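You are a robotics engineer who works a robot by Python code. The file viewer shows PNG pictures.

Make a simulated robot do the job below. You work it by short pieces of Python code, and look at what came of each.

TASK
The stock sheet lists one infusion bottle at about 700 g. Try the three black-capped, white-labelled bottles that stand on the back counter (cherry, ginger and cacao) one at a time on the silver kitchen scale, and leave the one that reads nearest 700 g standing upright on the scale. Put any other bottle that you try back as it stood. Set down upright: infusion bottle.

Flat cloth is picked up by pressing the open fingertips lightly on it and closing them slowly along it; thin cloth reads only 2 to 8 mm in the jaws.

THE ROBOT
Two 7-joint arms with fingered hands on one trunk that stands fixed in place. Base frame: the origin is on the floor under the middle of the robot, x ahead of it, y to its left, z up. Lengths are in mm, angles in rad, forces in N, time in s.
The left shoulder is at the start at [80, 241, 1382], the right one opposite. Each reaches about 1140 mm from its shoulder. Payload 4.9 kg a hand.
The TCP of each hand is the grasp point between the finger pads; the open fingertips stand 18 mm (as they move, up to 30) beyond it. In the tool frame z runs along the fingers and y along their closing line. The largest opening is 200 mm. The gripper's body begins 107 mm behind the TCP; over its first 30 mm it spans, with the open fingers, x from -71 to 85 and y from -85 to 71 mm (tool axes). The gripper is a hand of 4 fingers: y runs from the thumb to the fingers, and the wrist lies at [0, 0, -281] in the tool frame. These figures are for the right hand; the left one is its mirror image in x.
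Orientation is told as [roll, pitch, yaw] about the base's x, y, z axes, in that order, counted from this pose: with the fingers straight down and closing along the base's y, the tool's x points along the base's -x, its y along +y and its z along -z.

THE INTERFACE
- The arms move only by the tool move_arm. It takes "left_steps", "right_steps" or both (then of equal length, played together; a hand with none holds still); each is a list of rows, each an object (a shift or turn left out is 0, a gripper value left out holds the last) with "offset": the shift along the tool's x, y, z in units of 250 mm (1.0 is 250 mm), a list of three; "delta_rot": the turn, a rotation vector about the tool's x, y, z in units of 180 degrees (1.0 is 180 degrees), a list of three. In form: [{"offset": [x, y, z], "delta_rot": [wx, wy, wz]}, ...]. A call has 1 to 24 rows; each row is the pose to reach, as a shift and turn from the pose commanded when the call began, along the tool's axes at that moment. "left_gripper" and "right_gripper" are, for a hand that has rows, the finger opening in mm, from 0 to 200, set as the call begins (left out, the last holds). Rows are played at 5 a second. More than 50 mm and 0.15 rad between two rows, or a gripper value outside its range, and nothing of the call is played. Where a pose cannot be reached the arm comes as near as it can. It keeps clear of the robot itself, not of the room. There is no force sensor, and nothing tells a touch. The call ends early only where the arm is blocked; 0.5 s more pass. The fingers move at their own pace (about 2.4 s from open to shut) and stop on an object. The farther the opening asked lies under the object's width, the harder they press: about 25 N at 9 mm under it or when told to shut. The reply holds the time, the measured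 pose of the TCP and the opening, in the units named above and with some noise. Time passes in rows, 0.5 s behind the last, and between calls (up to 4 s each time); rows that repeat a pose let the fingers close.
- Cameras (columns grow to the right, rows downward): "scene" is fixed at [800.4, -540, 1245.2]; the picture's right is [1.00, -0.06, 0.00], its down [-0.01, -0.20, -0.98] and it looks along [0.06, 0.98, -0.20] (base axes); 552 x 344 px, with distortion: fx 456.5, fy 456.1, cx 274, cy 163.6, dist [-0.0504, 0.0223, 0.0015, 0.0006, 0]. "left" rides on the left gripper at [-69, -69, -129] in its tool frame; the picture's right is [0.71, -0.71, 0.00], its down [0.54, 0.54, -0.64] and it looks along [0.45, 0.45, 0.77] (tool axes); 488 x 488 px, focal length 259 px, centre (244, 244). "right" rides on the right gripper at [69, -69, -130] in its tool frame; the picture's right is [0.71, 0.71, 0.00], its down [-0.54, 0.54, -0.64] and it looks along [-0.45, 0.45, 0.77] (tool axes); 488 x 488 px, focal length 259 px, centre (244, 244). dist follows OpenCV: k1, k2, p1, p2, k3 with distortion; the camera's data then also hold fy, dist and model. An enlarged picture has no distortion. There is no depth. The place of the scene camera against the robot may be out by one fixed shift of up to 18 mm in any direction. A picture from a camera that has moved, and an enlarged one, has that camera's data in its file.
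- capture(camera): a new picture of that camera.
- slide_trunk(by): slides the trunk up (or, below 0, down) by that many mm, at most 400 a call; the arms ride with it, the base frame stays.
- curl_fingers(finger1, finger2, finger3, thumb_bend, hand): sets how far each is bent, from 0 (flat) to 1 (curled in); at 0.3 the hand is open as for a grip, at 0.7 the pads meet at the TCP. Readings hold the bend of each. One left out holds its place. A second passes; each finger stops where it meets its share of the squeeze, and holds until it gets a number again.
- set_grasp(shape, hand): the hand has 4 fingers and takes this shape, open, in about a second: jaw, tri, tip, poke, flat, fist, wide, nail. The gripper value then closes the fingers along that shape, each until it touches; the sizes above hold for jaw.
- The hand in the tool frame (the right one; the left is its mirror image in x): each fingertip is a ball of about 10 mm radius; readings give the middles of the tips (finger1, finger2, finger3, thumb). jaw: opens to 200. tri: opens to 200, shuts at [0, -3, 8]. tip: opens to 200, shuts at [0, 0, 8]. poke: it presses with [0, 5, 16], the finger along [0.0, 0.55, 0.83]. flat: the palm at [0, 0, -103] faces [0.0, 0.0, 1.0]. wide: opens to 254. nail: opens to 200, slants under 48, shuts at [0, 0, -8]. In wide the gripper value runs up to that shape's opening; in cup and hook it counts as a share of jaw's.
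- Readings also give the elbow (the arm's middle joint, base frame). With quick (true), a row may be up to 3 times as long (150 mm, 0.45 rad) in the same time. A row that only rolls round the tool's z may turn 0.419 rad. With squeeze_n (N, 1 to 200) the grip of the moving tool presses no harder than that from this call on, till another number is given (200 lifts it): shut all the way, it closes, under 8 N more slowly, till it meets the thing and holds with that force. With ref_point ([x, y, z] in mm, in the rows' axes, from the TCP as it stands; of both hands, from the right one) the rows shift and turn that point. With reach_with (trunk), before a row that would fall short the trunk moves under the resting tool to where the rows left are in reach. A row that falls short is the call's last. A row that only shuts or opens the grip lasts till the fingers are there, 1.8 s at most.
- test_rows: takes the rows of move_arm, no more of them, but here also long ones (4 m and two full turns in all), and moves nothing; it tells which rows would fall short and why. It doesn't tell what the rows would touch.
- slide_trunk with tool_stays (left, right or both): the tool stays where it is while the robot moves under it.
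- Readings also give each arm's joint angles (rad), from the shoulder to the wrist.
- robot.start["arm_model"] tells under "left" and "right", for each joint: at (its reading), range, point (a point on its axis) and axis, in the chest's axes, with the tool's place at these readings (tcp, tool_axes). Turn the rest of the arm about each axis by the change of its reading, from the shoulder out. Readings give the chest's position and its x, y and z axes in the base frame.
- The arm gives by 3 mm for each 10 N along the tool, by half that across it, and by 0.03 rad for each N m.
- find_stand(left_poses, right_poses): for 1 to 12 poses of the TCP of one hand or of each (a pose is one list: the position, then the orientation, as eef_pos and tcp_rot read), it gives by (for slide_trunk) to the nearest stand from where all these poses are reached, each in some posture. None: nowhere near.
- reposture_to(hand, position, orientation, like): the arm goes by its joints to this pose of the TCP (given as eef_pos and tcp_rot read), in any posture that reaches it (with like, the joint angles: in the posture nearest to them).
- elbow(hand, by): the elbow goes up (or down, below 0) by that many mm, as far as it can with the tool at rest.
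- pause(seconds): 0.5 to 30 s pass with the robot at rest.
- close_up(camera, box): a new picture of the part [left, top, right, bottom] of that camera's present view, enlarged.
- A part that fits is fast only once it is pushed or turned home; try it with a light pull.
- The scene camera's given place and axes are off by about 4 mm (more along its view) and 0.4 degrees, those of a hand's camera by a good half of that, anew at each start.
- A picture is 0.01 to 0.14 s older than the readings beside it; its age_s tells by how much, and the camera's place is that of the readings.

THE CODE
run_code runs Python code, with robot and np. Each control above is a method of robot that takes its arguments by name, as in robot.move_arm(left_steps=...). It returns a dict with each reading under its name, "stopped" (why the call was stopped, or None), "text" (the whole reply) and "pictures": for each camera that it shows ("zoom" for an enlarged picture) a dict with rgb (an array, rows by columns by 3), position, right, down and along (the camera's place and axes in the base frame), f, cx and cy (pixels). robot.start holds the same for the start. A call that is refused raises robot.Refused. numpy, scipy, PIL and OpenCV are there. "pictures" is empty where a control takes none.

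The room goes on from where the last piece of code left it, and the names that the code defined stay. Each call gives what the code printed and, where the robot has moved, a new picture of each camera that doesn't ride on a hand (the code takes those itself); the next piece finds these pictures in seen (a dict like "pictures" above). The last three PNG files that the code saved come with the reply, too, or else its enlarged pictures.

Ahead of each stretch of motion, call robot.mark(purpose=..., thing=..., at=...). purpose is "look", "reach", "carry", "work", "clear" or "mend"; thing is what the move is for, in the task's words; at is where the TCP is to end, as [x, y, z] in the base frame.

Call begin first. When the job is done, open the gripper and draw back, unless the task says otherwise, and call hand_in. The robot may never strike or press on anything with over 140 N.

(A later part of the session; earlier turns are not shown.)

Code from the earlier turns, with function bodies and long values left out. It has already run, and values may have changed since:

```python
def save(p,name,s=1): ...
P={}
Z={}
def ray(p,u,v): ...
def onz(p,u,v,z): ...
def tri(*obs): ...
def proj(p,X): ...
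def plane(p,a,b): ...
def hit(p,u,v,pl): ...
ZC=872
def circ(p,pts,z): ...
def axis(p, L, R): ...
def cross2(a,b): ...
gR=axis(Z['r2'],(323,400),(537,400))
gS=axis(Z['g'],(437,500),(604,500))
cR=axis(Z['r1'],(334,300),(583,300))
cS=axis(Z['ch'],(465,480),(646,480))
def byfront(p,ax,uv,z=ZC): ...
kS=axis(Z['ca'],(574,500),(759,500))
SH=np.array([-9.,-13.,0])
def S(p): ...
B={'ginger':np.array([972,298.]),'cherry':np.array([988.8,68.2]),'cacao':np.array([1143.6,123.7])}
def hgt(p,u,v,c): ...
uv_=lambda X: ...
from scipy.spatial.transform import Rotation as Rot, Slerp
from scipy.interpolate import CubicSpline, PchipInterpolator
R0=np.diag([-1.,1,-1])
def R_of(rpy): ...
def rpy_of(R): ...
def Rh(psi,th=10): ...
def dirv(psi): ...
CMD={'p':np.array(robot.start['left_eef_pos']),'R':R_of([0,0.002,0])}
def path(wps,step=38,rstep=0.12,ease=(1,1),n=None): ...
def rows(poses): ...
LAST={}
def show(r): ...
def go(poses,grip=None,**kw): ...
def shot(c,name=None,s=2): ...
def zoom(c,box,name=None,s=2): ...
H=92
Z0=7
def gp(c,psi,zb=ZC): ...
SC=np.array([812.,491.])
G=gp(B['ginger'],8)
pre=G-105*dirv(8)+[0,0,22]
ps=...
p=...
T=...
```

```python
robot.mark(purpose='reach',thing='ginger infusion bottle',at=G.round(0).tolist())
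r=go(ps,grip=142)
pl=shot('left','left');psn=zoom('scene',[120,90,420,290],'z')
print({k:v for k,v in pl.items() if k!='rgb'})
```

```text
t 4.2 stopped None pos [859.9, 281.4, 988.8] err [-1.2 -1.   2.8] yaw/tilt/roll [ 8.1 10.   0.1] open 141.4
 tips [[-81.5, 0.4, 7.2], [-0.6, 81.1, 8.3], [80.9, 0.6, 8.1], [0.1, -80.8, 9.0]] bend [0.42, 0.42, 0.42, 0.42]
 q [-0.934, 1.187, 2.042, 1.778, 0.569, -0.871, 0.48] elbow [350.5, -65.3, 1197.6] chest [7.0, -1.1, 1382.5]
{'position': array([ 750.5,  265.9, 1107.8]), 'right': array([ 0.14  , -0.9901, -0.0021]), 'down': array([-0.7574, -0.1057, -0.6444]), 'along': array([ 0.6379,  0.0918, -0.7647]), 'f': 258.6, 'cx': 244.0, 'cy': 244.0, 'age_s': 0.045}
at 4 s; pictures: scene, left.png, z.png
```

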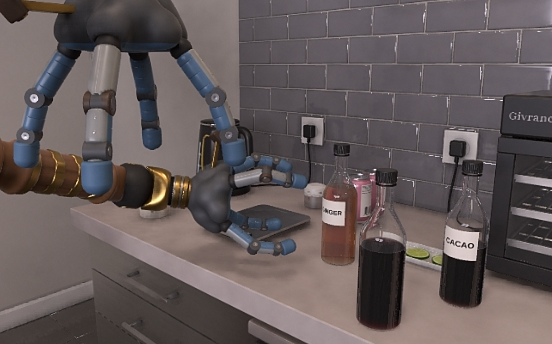

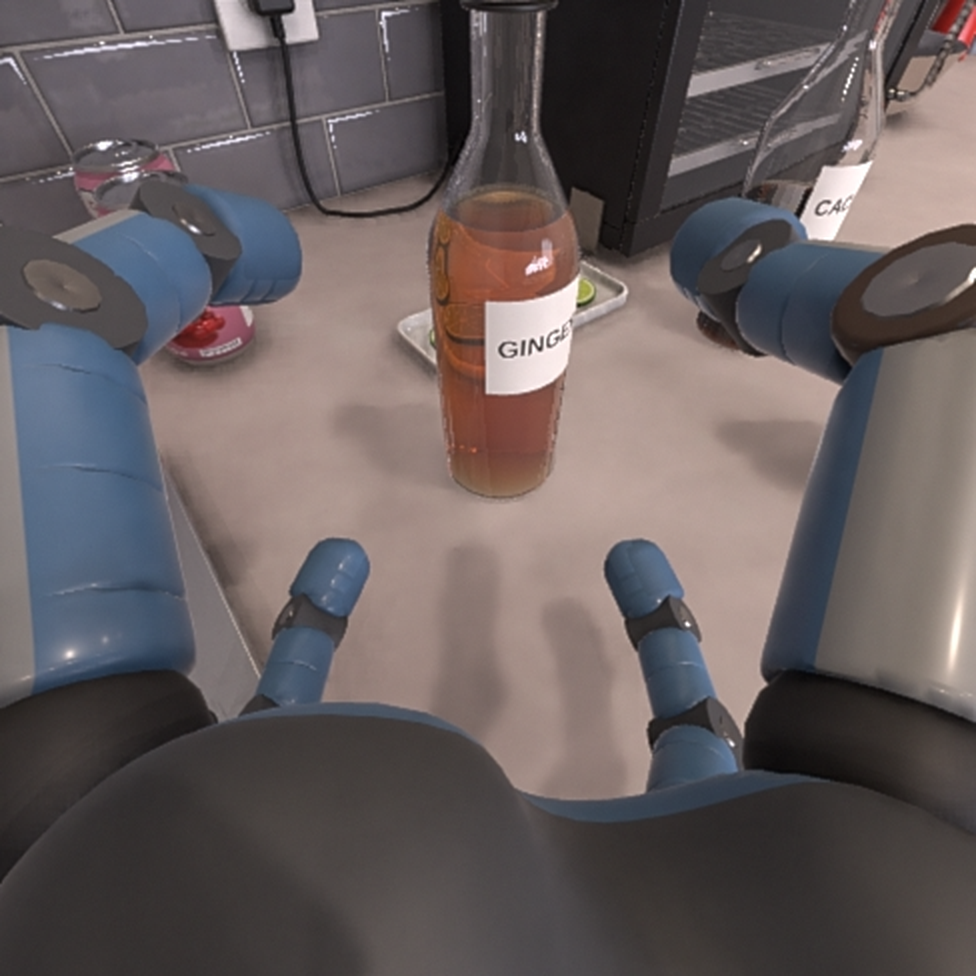

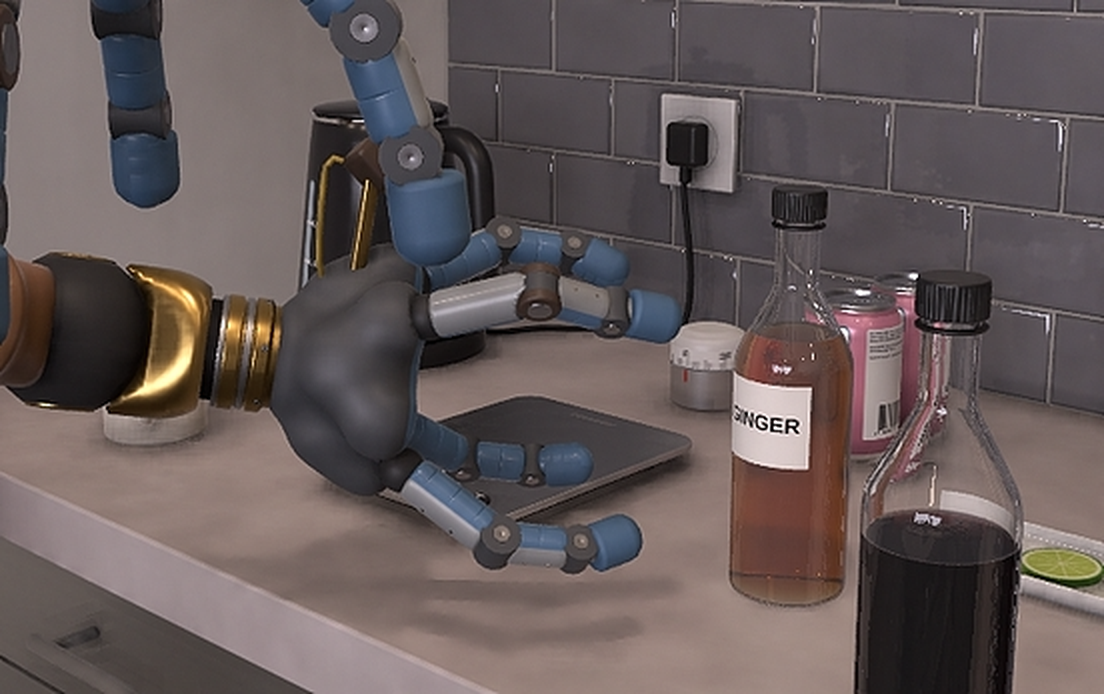

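```python
zg=zoom('left',[150,90,330,270],'zg')
zc=zoom('left',[330,0,488,200],'zc')
aL=axis(pl,(440,380),(568,380)); print(byfront(pl,aL,(499,499)))
# scene check with the hand's fingertips
Rm=R_of(LAST['left_tcp_rot']);pm=np.array(LAST['left_eef_pos'])
for t in LAST['left_fingertips']:
    X=pm+Rm@np.array(t);print(X.round(0),(2*proj(S(psn),X)).round(0))
```

```text
(array([973.8, 289.3]), np.float64(34.0945305299728))
[ 869.  341. 1044.] [607. 284.]
[850. 339. 931.] [575. 469.]
[866. 225. 930.] [619. 542.]
[ 886.  227. 1043.] [660. 333.]
at 4 s; pictures: zg.png, zc.png
```

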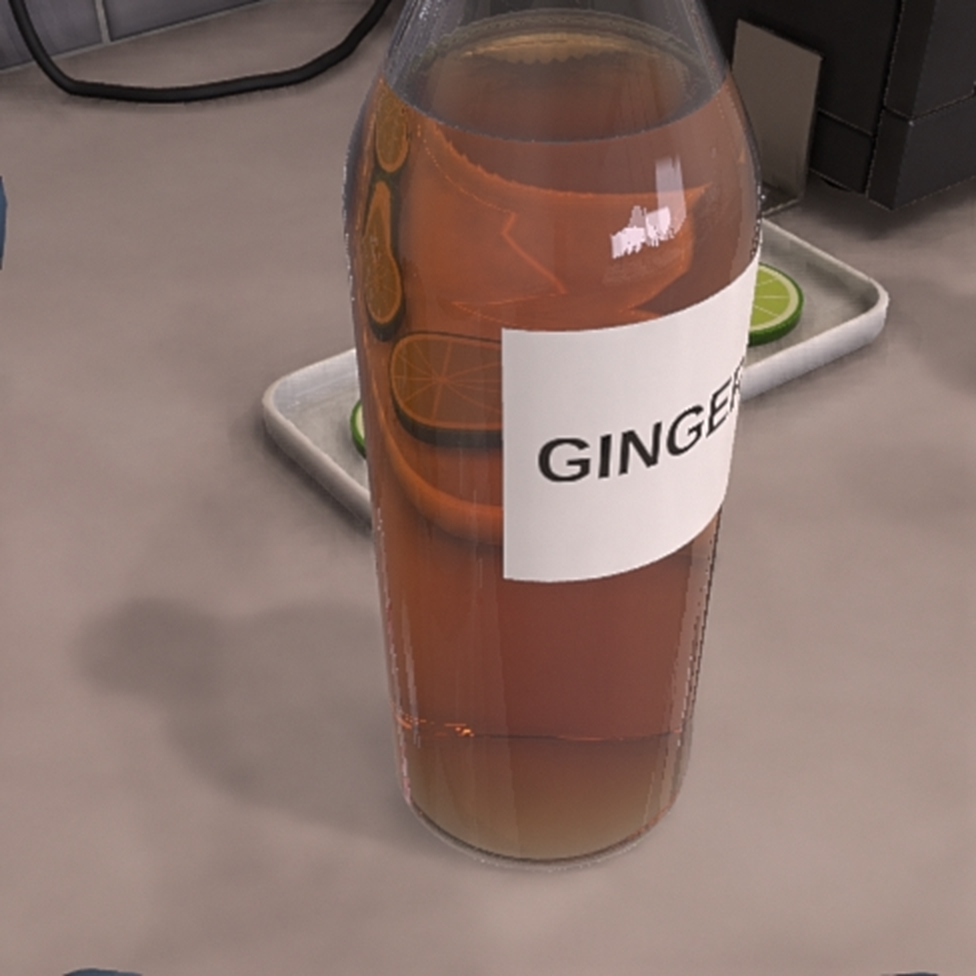

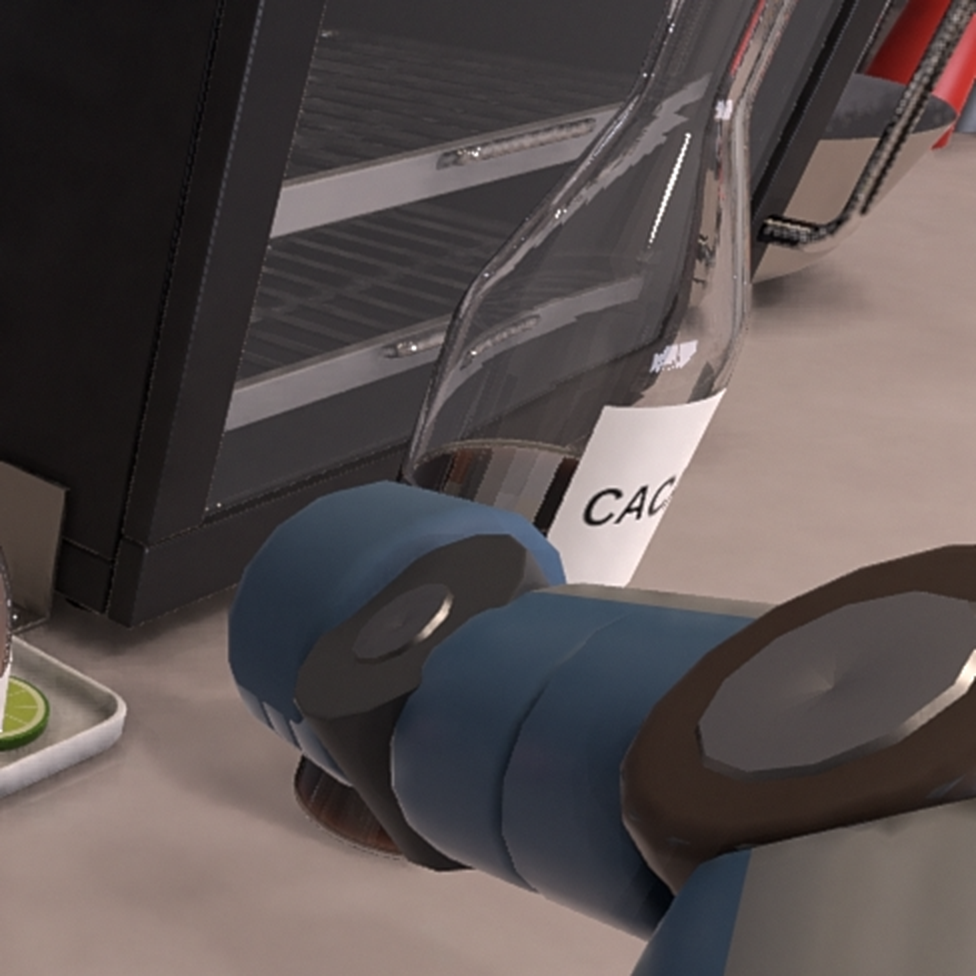

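```python
from scipy.optimize import least_squares
def adj(p,x):
    # x: shift(3), rotvec(3) in the camera's own axes
    A=np.c_[p['right'],p['down'],p['along']];A2=A@Rot.from_rotvec(x[3:]).as_matrix()
    q=dict(p);q['position']=np.array(p['position'])+A@x[:3];q['right'],q['down'],q['along']=A2.T;return q
h=lambda u,v:(u/2,v/2)
OBS=[ # name, cam, pic, uv
('gTL','L',zg,h(502,329)),('gBL','L',zg,h(504,579)),
('gTL','R',Z['r2'],h(529,489)),('gBL','R',Z['r2'],h(517,341)),
('gTR','R',Z['r2'],h(348,490)),('gBR','R',Z['r2'],h(348,343)),
('gTR','S',Z['g'],h(552,331)),('gBR','S',Z['g'],h(548,449)),
('gTR','S',psn,h(811,386)),('gBR','S',psn,h(808,469)),
('d0','L',Z['l1'],h(662,235)),('d0','R',Z['c'],(411,188)),('d0','S',Z['b'],(148,200)),
('dc1','L',Z['l1'],h(732,340)),('dc1','S',Z['b'],(112,198)),
('dc2','L',Z['l1'],h(632,340)),('dc2','S',Z['b'],(138,190)),
('lime2','R',Z['r1'],h(758,709)),('lime2','S',Z['ch'],h(697,368)),
('lime1','R',Z['r1'],h(609,709)),('lime1','L',zg,h(752,299)),
('corner','L',P['left'],h(571,595)),('corner','S',P['scene'],h(141,417)),
('mug','L',P['left'],h(452,513)),('mug','S',Z['h1'],h(593,622)),
('cTL','L',zc,h(605,406)),('cTL','S',Z['ca'],h(594,315)),
]
TAN=[('ginger','L',zg,h(363,400)),('ginger','L',zg,h(738,400)),('ginger','L',zg,h(392,720)),('ginger','L',zg,h(696,720)),
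('ginger','R',Z['r2'],h(323,400)),('ginger','R',Z['r2'],h(537,400)),('ginger','S',Z['g'],h(437,500)),('ginger','S',Z['g'],h(604,500)),
('cherry','R',Z['r1'],h(334,300)),('cherry','R',Z['r1'],h(583,300)),('cherry','S',Z['ch'],h(465,480)),('cherry','S',Z['ch'],h(646,480)),
('cacao','S',Z['ca'],h(574,500)),('cacao','S',Z['ca'],h(759,500)),('cacao','L',zc,h(412,440)),('cacao','L',zc,h(655,530))]
FR=[('ginger','L',zg,h(540,868)),('ginger','R',Z['r2'],h(418,108)),('ginger','S',Z['g'],h(515,647)),('cherry','R',Z['r1'],h(497,118)),('cherry','S',Z['ch'],h(543,677)),('cacao','S',Z['ca'],h(652,660))]
EDGE=[('R',P['right'],h(170,491)),('R',P['right'],h(850,491)),('L',P['left'],h(667,0)),('L',P['left'],h(571,595)),('S',P['scene'],h(141,417)),('S',Z['ch'],h(0,492)),('S',Z['ch'],h(450,690))]
KN=[]
for t,uv in zip(LAST['left_fingertips'],[(606,262),(570,466),(617,541),(660,315)]):
    t=np.array(t);t[:2]*=1+4/81;KN.append(('S',psn,h(*uv),pm+Rm@t))
def solve(verbose=True):
    names=sorted({o[0] for o in OBS});bn=['ginger','cherry','cacao']
    X0=[tri(*[(o[2],*o[3]) for o in OBS if o[0]==n])[0] for n in names]
    x0=np.r_[np.zeros(18),np.ravel([B[b] for b in bn]),33.3,873,873,685,np.pi/4,np.ravel(X0)]
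    def res(x):
        C={'S':x[:6],'L':x[6:12],'R':x[12:18]};Bc=dict(zip(bn,x[18:24].reshape(3,2)));rad,zb,zt,v0,an=x[24:29];X=dict(zip(names,x[29:].reshape(-1,3)))
        r=list(x[:3]/11)+list(x[3:6]/0.006)+list(x[6:9]/2.3)+list(x[9:12]/0.004)+list(x[12:15]/2.3)+list(x[15:18]/0.004)
        for n,c,p,uv in OBS:
            o,d=ray(adj(p,C[c]),*uv);e=X[n]-o;r+=list((e-(e@d)*d)/(0.6+0.001*(e@d)))
        for c,p,uv,Xk in KN:
            o,d=ray(adj(p,C[c]),*uv);e=Xk-o;r+=list((e-(e@d)*d)/2.5)
        for n,c,p,uv in TAN:
            o,d=ray(adj(p,C[c]),*uv);d2=d[:2]/np.linalg.norm(d[:2]);e=Bc[n]-o[:2];r.append((abs(e[0]*d2[1]-e[1]*d2[0])-rad)/0.8)
        for n,c,p,uv in FR:
            q=onz(adj(p,C[c]),*uv,zb);r.append((np.linalg.norm(q[:2]-Bc[n])-rad)/1.5)
        for c,p,uv in EDGE:
            q=onz(adj(p,C[c]),*uv,zt);r.append((q[0]*np.cos(an)+q[1]*np.sin(an)-v0)/2.5)
        r.append((zb-zt-1.5)/2)
        return np.array(r)
    s=least_squares(res,x0,loss='soft_l1',x_scale='jac');x=s.x
    if verbose:
        print('cost',round(s.cost,1),len(s.fun),'max',np.abs(s.fun).max().round(1),np.abs(s.fun).argmax())
        print('cams',x[:18].reshape(3,6).round(4));print(dict(zip(bn,x[18:24].reshape(3,2).round(1))),'rad,zb,zt,v0,an',x[24:29].round(2))
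        for n,X in zip(names,x[29:].reshape(-1,3)):print(n,X.round(1))
    return x
xs=solve()
```

```text
cost 6.6 141 max 1.4 101
cams [[-6.8113e+00  6.2503e+00 -6.7410e+00 -2.5000e-03 -7.0000e-04 -2.8000e-03]
 [-3.9120e-01  2.2200e-01  7.0060e-01  6.0000e-04 -1.2000e-03 -4.0000e-04]
 [-1.6354e+00 -1.7150e-01  1.2228e+00  4.4000e-03 -1.9000e-03  2.9000e-03]]
{'ginger': array([970.5, 290.7]), 'cherry': array([987.8,  64.3]), 'cacao': array([1140.4,  119.1])} rad,zb,zt,v0,an [3.2970e+01 8.7159e+02 8.7042e+02 6.8578e+02 7.8000e-01]
cTL [1107.6  122.4  998.4]
corner [311.3 659.1 870.5]
d0 [746.8 436.3 887. ]
dc1 [722.8 440.2 888.7]
dc2 [739.7 457.3 887.9]
gBL [937.  294.3 951.7]
gBR [973.3 257.6 952.3]
gTL [936.9 294.3 998.6]
gTR [973.2 257.1 999.4]
lime1 [1164.4  250.1  882.5]
lime2 [1133.2  296.1  877.2]
mug [552.7 592.6 965.2]
at 4 s; pictures: none, as the robot has not moved
```

```python
ZC=871;ZS=888;H=88;Z0=0
B={'ginger':np.array([970.5,290.5]),'cherry':np.array([987.8,64.3]),'cacao':np.array([1140.4,119.1])}
def gp(c,psi,zb=ZC): return np.r_[c,zb+H]-Z0*dirv(psi)
SA=lambda p:adj(p,xs[:6]); LA=lambda p:adj(p,xs[6:12])
cs=[onz(SA(Z['b']),*uv,ZS) for uv in [(50,189),(220,248),(440,162),(265,116)]]
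print(np.round(cs),np.mean(cs,0))
CMD['p']=CMD['p']+[-1,-0.8,2.5]
G=gp(B['ginger'],8)
robot.mark(purpose='reach',thing='ginger infusion bottle',at=G.round(0).tolist())
r=go(path([(G-55*dirv(8)+[0,0,10],Rh(8)),(G,Rh(8))],step=28))
pl=shot('left','left');psn=zoom('scene',[200,120,420,290],'z')
```

```text
[[681. 462. 888.]
 [794. 350. 888.]
 [949. 505. 888.]
 [830. 623. 888.]] [813.55093789 485.15640143 888.        ]
t 6.0 stopped None pos [969.9, 291.6, 957.9] err [-0.6  1.1 -1.1] yaw/tilt/roll [ 8.1 10.   0.1] open 141.4
 tips [[-81.5, 0.4, 7.2], [-0.6, 81.1, 8.3], [80.9, 0.6, 8.1], [0.1, -80.8, 9.0]] bend [0.42, 0.42, 0.42, 0.42]
 q [-0.721, 1.143, 1.923, 1.384, 0.614, -0.688, 0.361] elbow [408.2, 3.1, 1183.7] chest [8.5, -1.0, 1382.0]
at 6 s; pictures: scene, left.png, z.png
```

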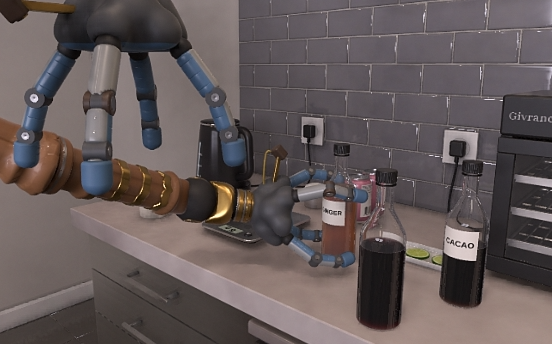

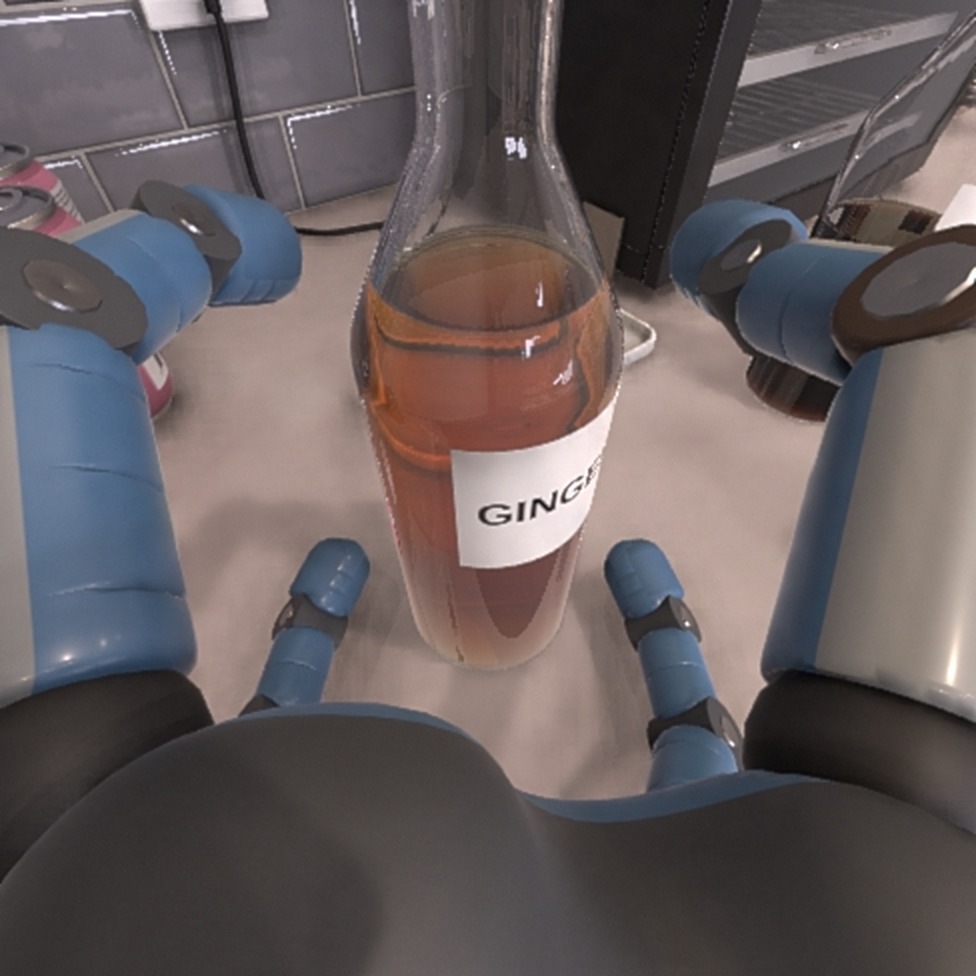

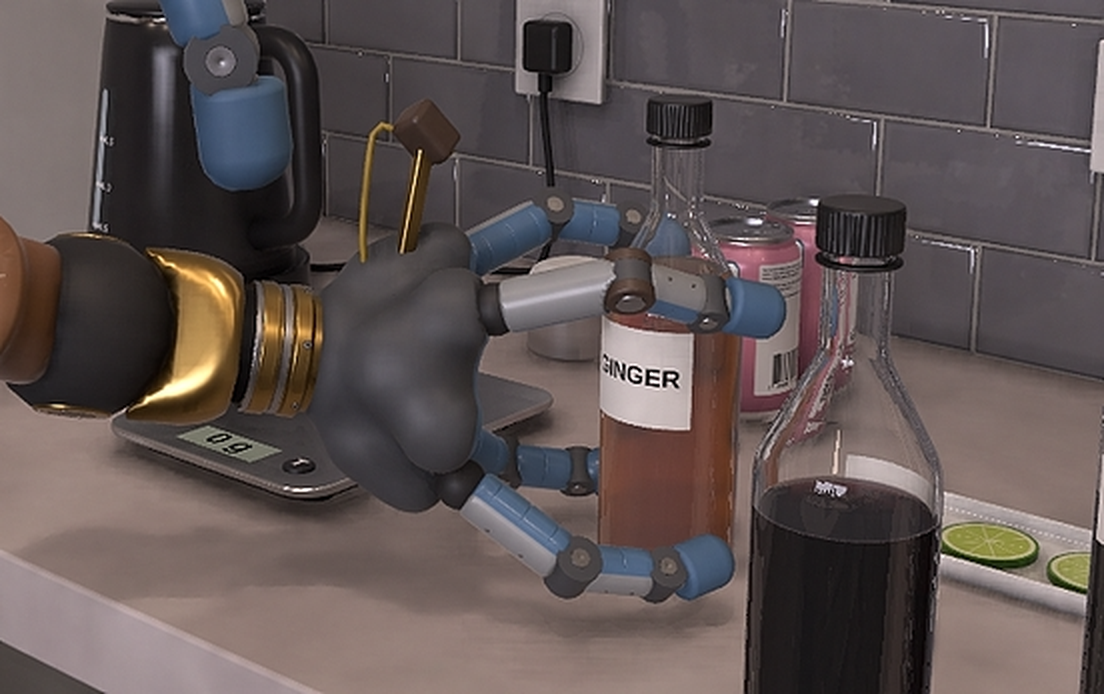

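```python
def hold(n=1): return [(CMD['p'].copy(),CMD['R'].copy())]*n
r=go(hold(1),grip=80)
pl=shot('left','left');psn=zoom('scene',[200,120,420,290],'z')
```

```text
t 7.7 stopped None pos [969.5, 291.3, 957.9] err [-1.   0.8 -1.1] yaw/tilt/roll [8.  9.8 0.1] open 78.7
 tips [[-31.1, -0.4, 1.2], [-7.9, 44.4, 4.3], [44.4, -7.7, 5.6], [-0.6, -38.8, 2.7]] bend [0.64, 0.57, 0.57, 0.55]
 q [-0.723, 1.143, 1.925, 1.386, 0.616, -0.689, 0.361] elbow [404.9, 5.7, 1185.6] chest [8.6, -1.1, 1382.0]
at 8 s; pictures: scene, left.png, z.png
```

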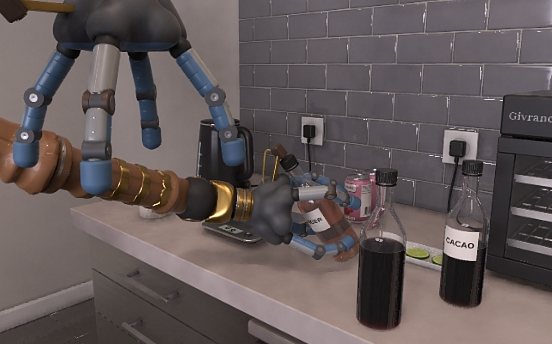

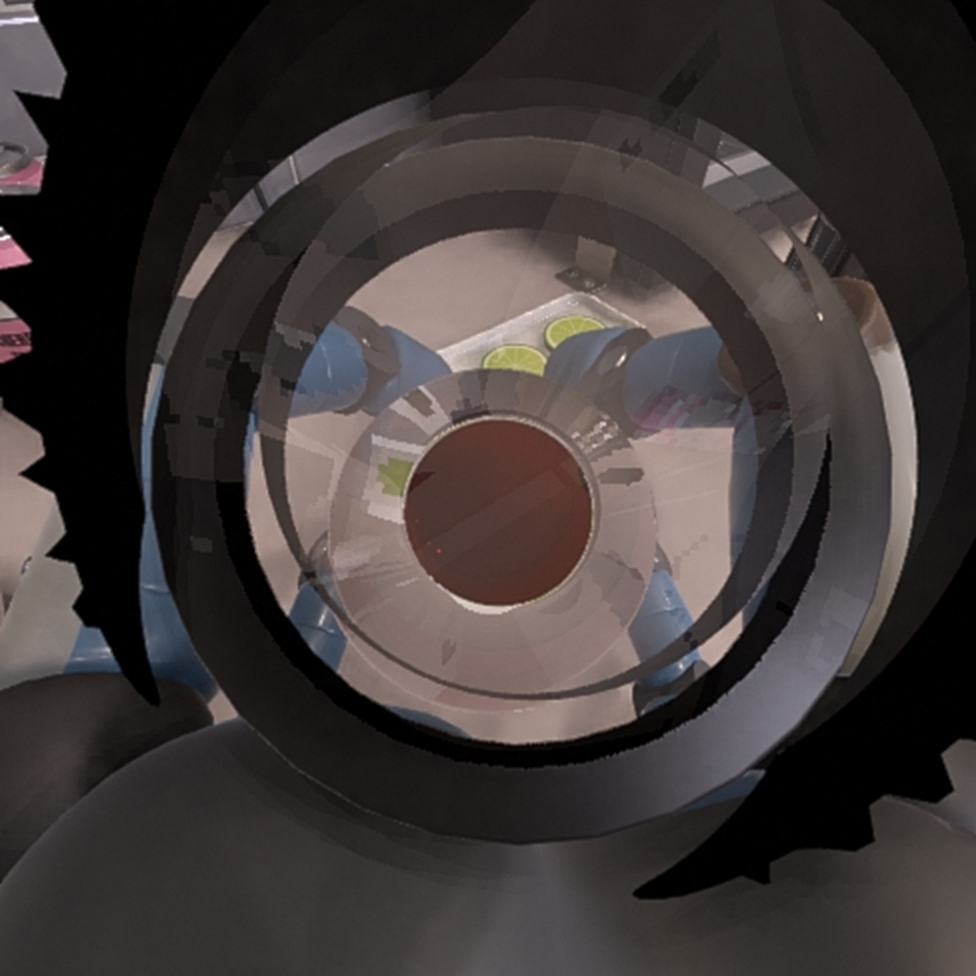

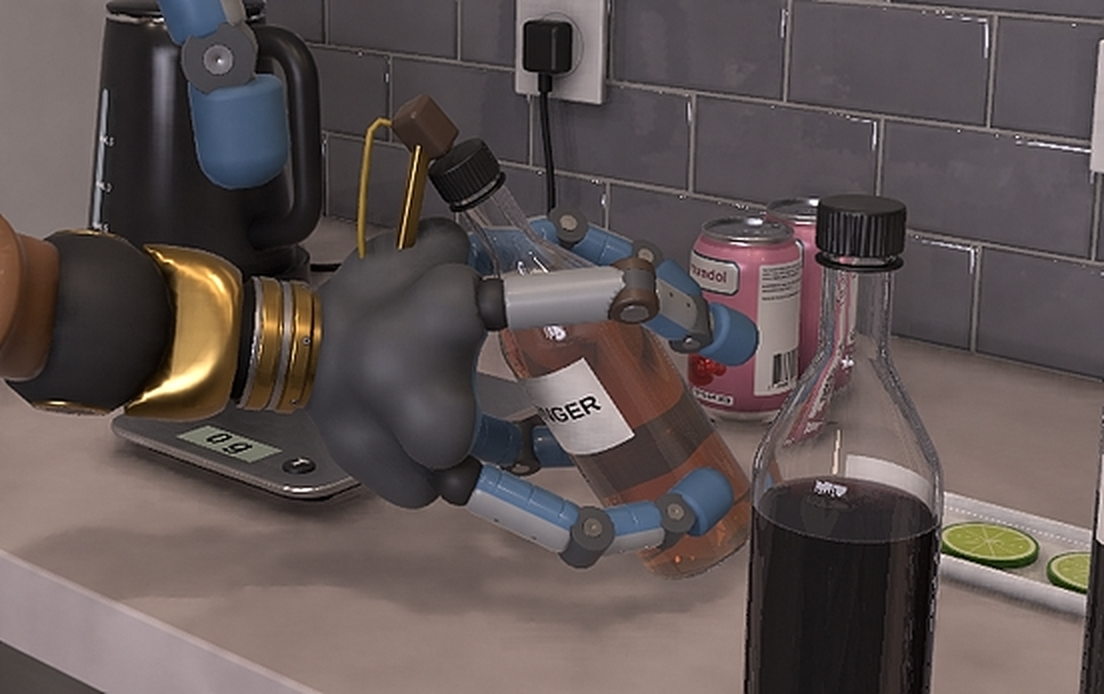

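```python
z1=zoom('scene',[270,140,380,280],'z1')
z2=zoom('scene',[305,215,375,275],'z2')
print({k:v for k,v in pl.items() if k!='rgb'})
r=robot.capture(camera='right');pr=r['pictures']['right']
z3=zoom('right',[200,260,360,420],'z3')
print(r['text'])
```

```text
{'position': array([ 860.2,  275.3, 1077. ]), 'right': array([ 0.1401, -0.9901, -0.0013]), 'down': array([-0.757 , -0.1063, -0.6447]), 'along': array([ 0.6382,  0.0914, -0.7644]), 'f': 258.6, 'cx': 244.0, 'cy': 244.0, 'age_s': 0.03}
taken
at 8 s; pictures: z1.png, z2.png, z3.png
```

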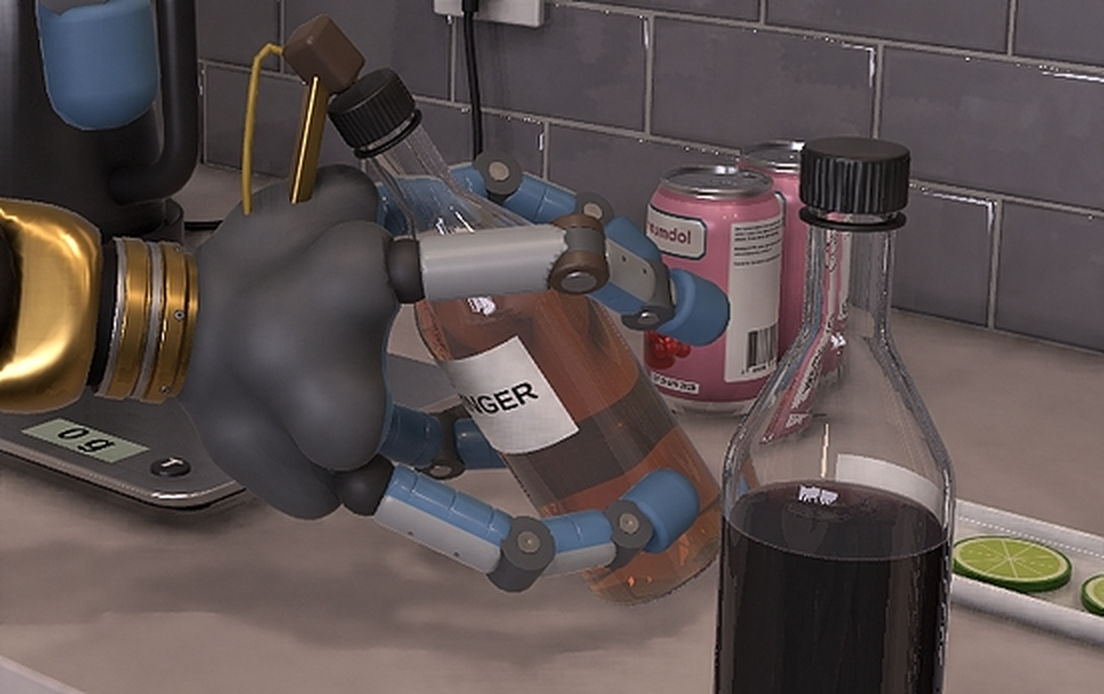

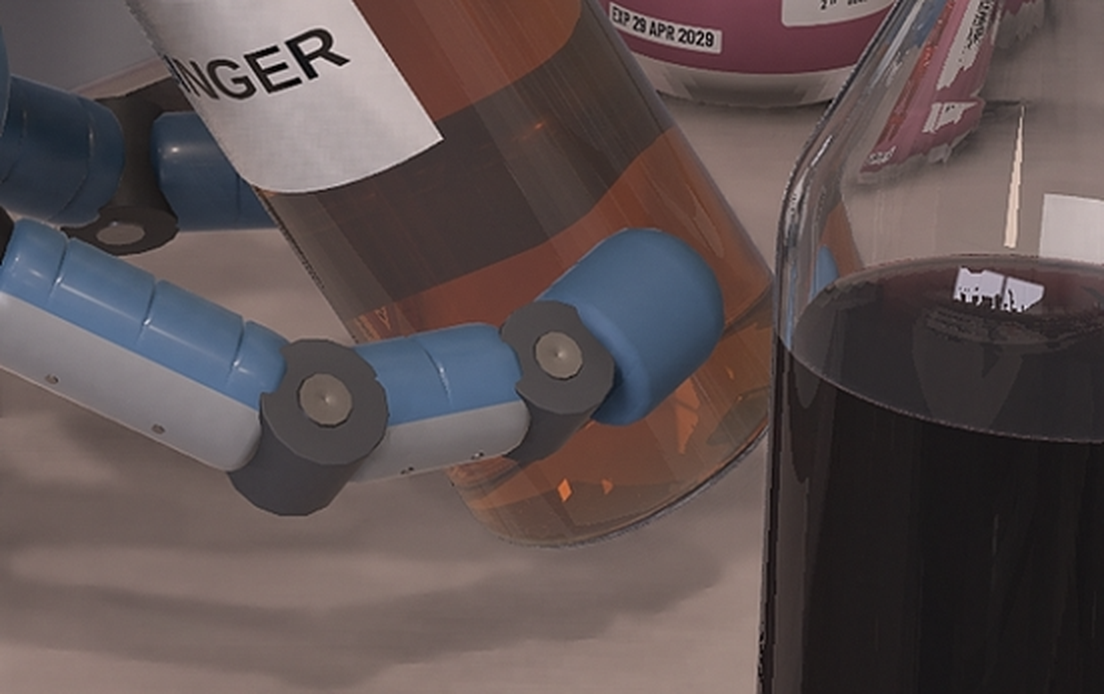

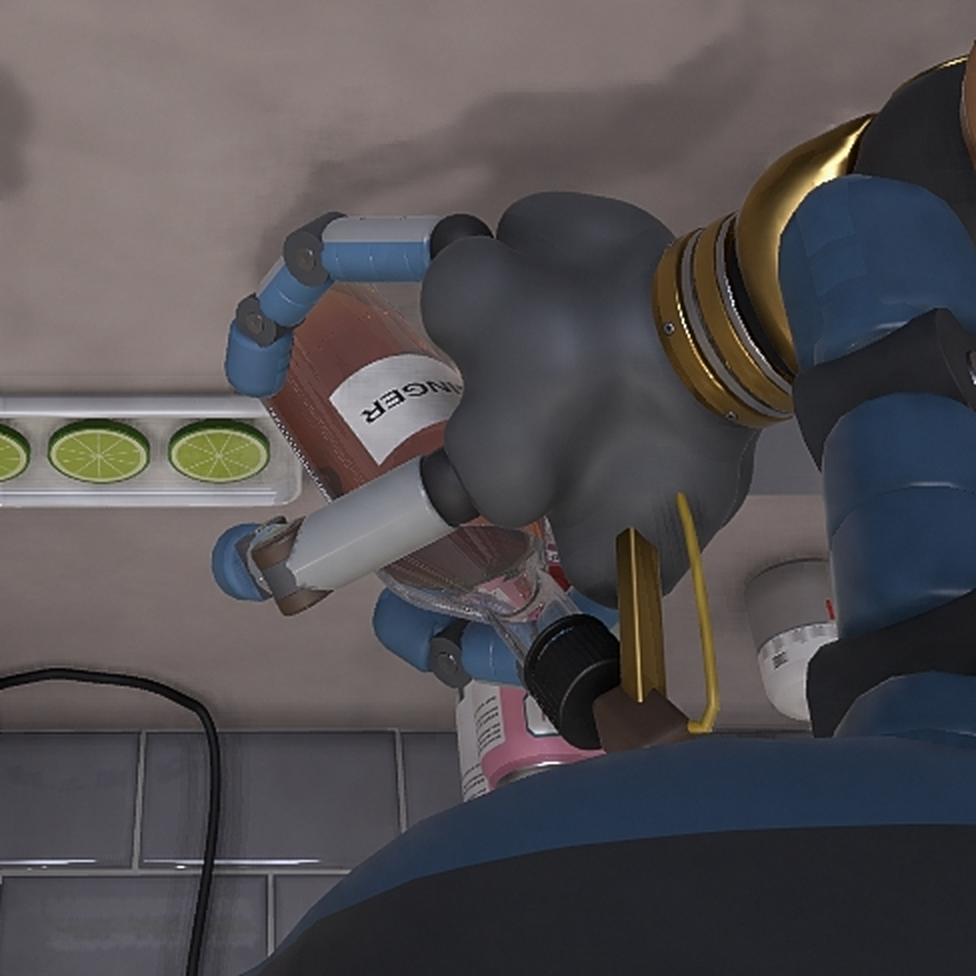

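```python
RA=lambda p:adj(p,xs[12:18])
TR=tri((SA(z1),*h(517,336)),(RA(z3),*h(381,465)));BR=tri((SA(z1),*h(579,432)),(RA(z3),*h(331,392)))
print(TR,BR,np.linalg.norm(TR[0]-BR[0]))
def res(x):
    b=x[:3];a=np.array([x[3],x[4],1]);a/=np.linalg.norm(a);r=[]
    for p,uv,rad in [(SA(z2),h(603,0),33),(SA(z2),h(770,270),33),(SA(z2),h(130,10),33),(SA(z2),h(350,335),33),(SA(z2),h(455,485),33),(RA(z3),h(272,410),33),(RA(z3),h(330,500),33),(SA(z1),h(330,110),15.2),(SA(z1),h(403,80),15.2)]:
        o,d=ray(p,*uv);n=np.cross(d,a);n/=np.linalg.norm(n);r.append(abs((b-o)@n)-rad)
    for X,hh in [(TR[0],128),(BR[0],81)]:
        e=X-b;r+=[e@a-hh,np.linalg.norm(e-(e@a)*a)-33.3]
    o,d=ray(LA(pl),250,256);e=b+a*182-o;r+=list(e-(e@d)*d)
    return r
s=least_squares(res,[1000,292,892,-0.75,-0.1]);b=s.x[:3];a=np.array([s.x[3],s.x[4],1]);a/=np.linalg.norm(a)
print(np.round(s.fun,1));print('bottom',b.round(1),'axis',a.round(3),'tilt',np.degrees(np.arccos(a[2])),'az',np.degrees(np.arctan2(-a[1],-a[0])),'top',(b+234*a).round(1))
dn=np.array([0,0,-1.])+a[2]*a;dn/=np.linalg.norm(dn);PV=b+33*dn;print('lowest',PV.round(1))
```

```text
(array([921.9, 252.5, 989. ]), [0.4, 0.4]) (array([946.3, 254.8, 949.3]), [1.3, 1.3]) 46.65554629409029
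[ 1.2  0.6  0.4  0.1 -0.6 -0.9 -1.  -1.3 -0.1 -0.2 -1.   0.3  1.4  1.
  0.4  0.8]
bottom [989.6 297.3 885.1] axis [-0.538 -0.099  0.837] tilt 33.150316962398534 az 10.417620585694172 top [ 863.7  274.2 1081. ]
lowest [962.4 292.3 867. ]
at 8 s; pictures: none, as the robot has not moved
```

```python
Rm=R_of(LAST['left_tcp_rot']);pm=np.array(LAST['left_eef_pos'])
for t in LAST['left_fingertips']:
    e=pm+Rm@np.array(t)-b;print('tip h',round(e@a,1),'rad',round(np.linalg.norm(e-(e@a)*a),1))
ax=np.cross(a,[0,0,1]);ang=np.arcsin(np.linalg.norm(ax));ax/=np.linalg.norm(ax)
ps=[]
for k in range(1,12):
    t=k/11;s_=t*t*(3-2*t);Q=Rot.from_rotvec(ax*ang*s_).as_matrix()
    ps.append((PV+Q@(CMD['p']-PV)+[0,0,2.5*s_],Q@CMD['R']))
print(ps[-1][0],robot.test_rows(left_steps=rows(ps))['text'])
robot.mark(purpose='mend',thing='ginger infusion bottle',at=ps[-1][0].round(0).tolist())
r=go(ps)
pl=shot('left','left');z1=zoom('scene',[270,130,400,280],'z1');z3=zoom('right',[180,270,340,430],'z3')
```

```text
tip h 87.4 rad 43.6
tip h 49.7 rad 35.9
tip h 50.4 rad 39.8
tip h 91.5 rad 51.7
[1018.74012776  299.36905647  942.36150446] every row is in reach
left fingertips at the last pose, as now bent (base frame): [[1042.0, 339.0, 961.0], [995.0, 335.0, 908.0], [1007.0, 258.0, 911.0], [1052.0, 270.0, 963.0]]
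t 10.7 stopped None pos [1019.6, 299.8, 943.1] err [0.9 0.4 0.7] yaw/tilt/roll [ 7.4 42.9 -1.2] open 81.1
 tips [[-49.9, 0.4, 8.1], [-1.4, 51.9, 8.8], [52.7, -0.9, 8.6], [-0.2, -50.6, 7.5]] bend [0.54, 0.53, 0.53, 0.54]
 q [-0.38, 1.602, 2.286, 1.141, -0.84, -0.405, 0.956] elbow [507.9, 105.6, 1368.8] chest [8.1, -0.8, 1381.6]
at 11 s; pictures: scene, left.png, z1.png, z3.png
```

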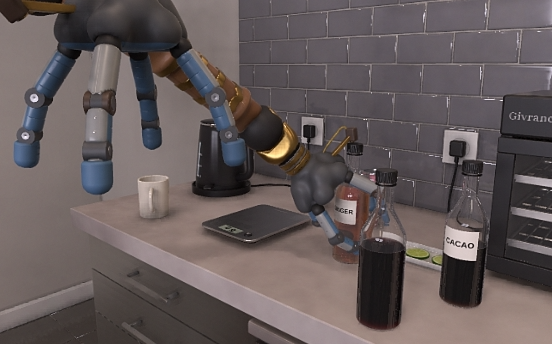

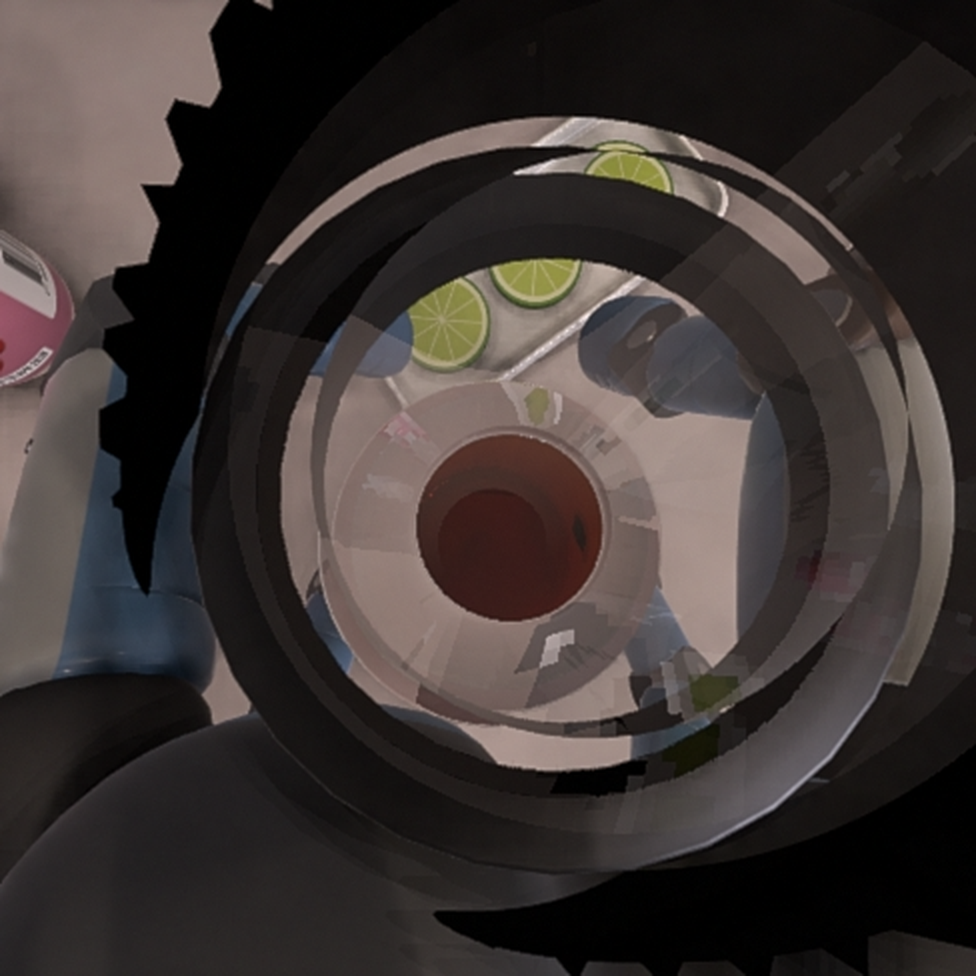

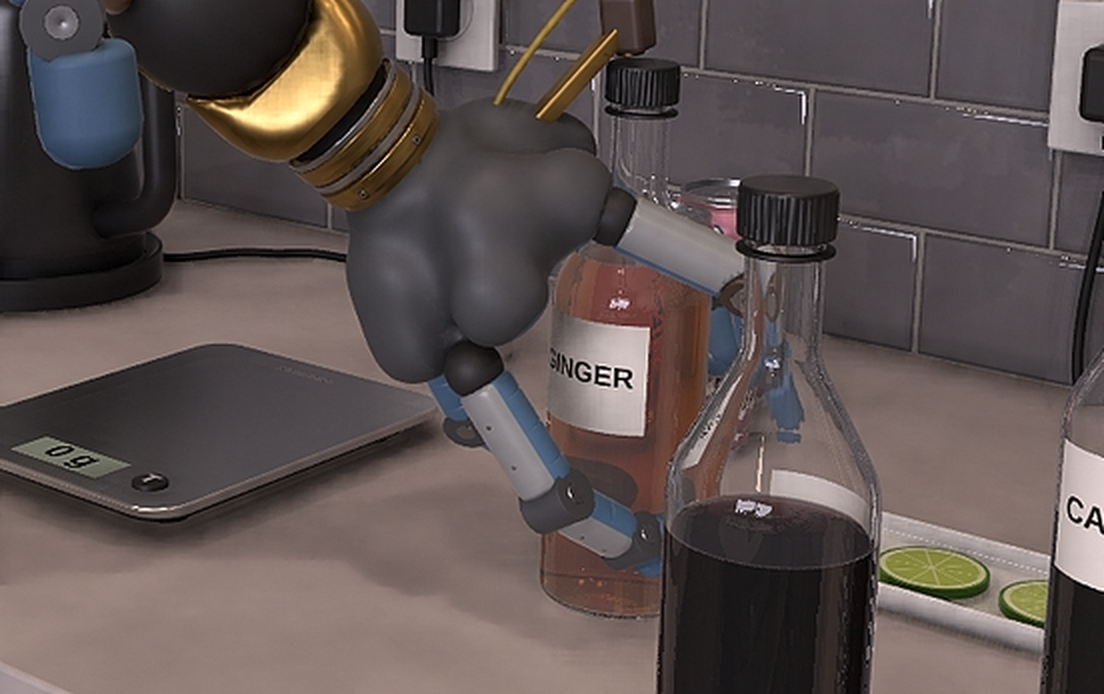

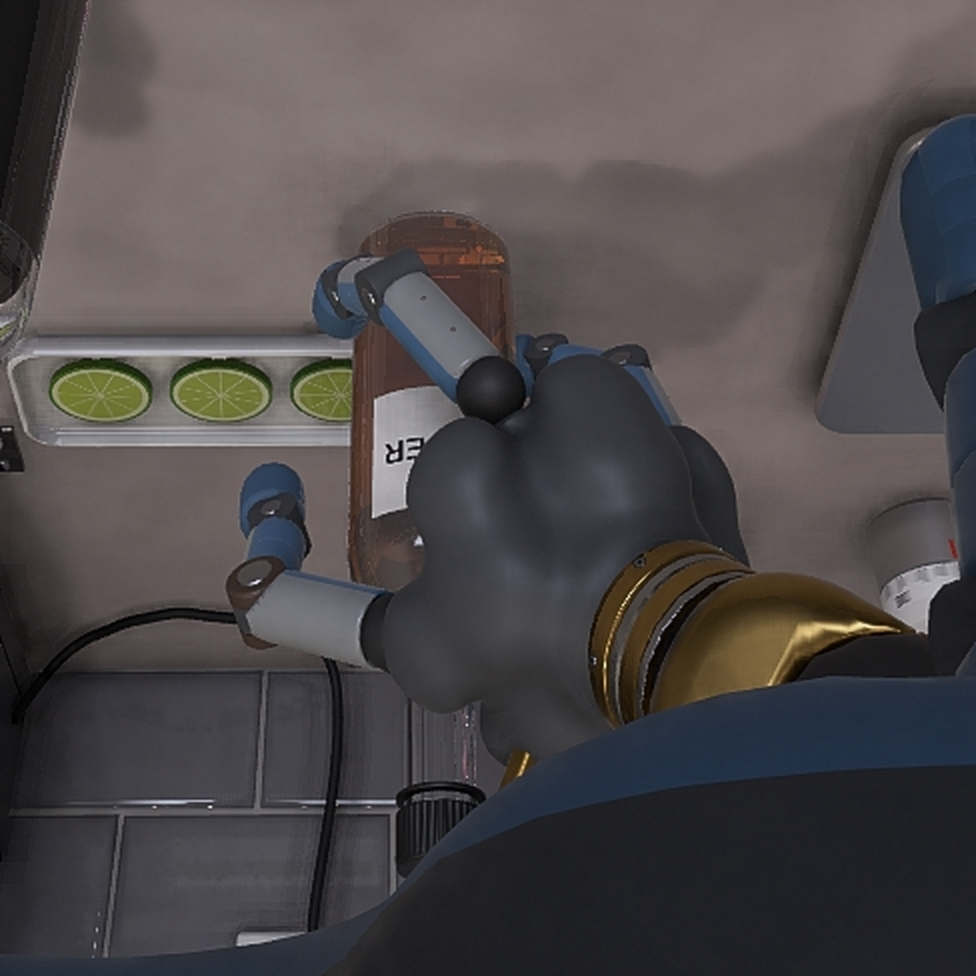

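```python
print('ring',tri((SA(z1),*h(643,110)),(RA(z3),*h(440,797))))
TR=tri((SA(z1),*h(649,328)),(RA(z3),*h(372,517)));BR=tri((SA(z1),*h(644,436)),(RA(z3),*h(374,400)));print(TR,BR)
aR=axis(RA(z3),(353,340),(515,340));aS=axis(SA(z1),(607,85),(680,85));print(cross2(aR,aS), byfront(RA(z3),aR,(434,209),871))
Rm=R_of(LAST['left_tcp_rot']);pm=np.array(LAST['left_eef_pos'])
for t in LAST['left_fingertips']:
    X=pm+Rm@np.array(t);print(X.round(1),(2*proj(RA(z3),X)).round(0),(2*proj(SA(z1),X)).round(0))
print(pl['position'])
z4=zoom('right',[205,300,285,380],'z4');z5=zoom('scene',[315,210,375,275],'z5')
```

```text
ring (array([ 997.4,  295.5, 1082.6]), [0.1, 0.1])
(array([995.4, 261.4, 999.4]), [0.5, 0.5]) (array([995.2, 261.8, 953.2]), [0.5, 0.5])
(array([997.9, 298.7]), np.float64(33.5988604815221), np.float64(14.8836601681289)) (array([995.6, 296.3]), np.float64(33.405388124206056))
[1043.8  339.8  962.5] [426. 536.] [712. 355.]
[996.5 333.8 910.2] [494. 373.] [606. 473.]
[1006.8  258.9  911.2] [350. 313.] [670. 533.]
[1054.4  269.4  965. ] [283. 491.] [782. 399.]
[ 992.   298.8 1102.8]
at 11 s; pictures: z4.png, z5.png
```

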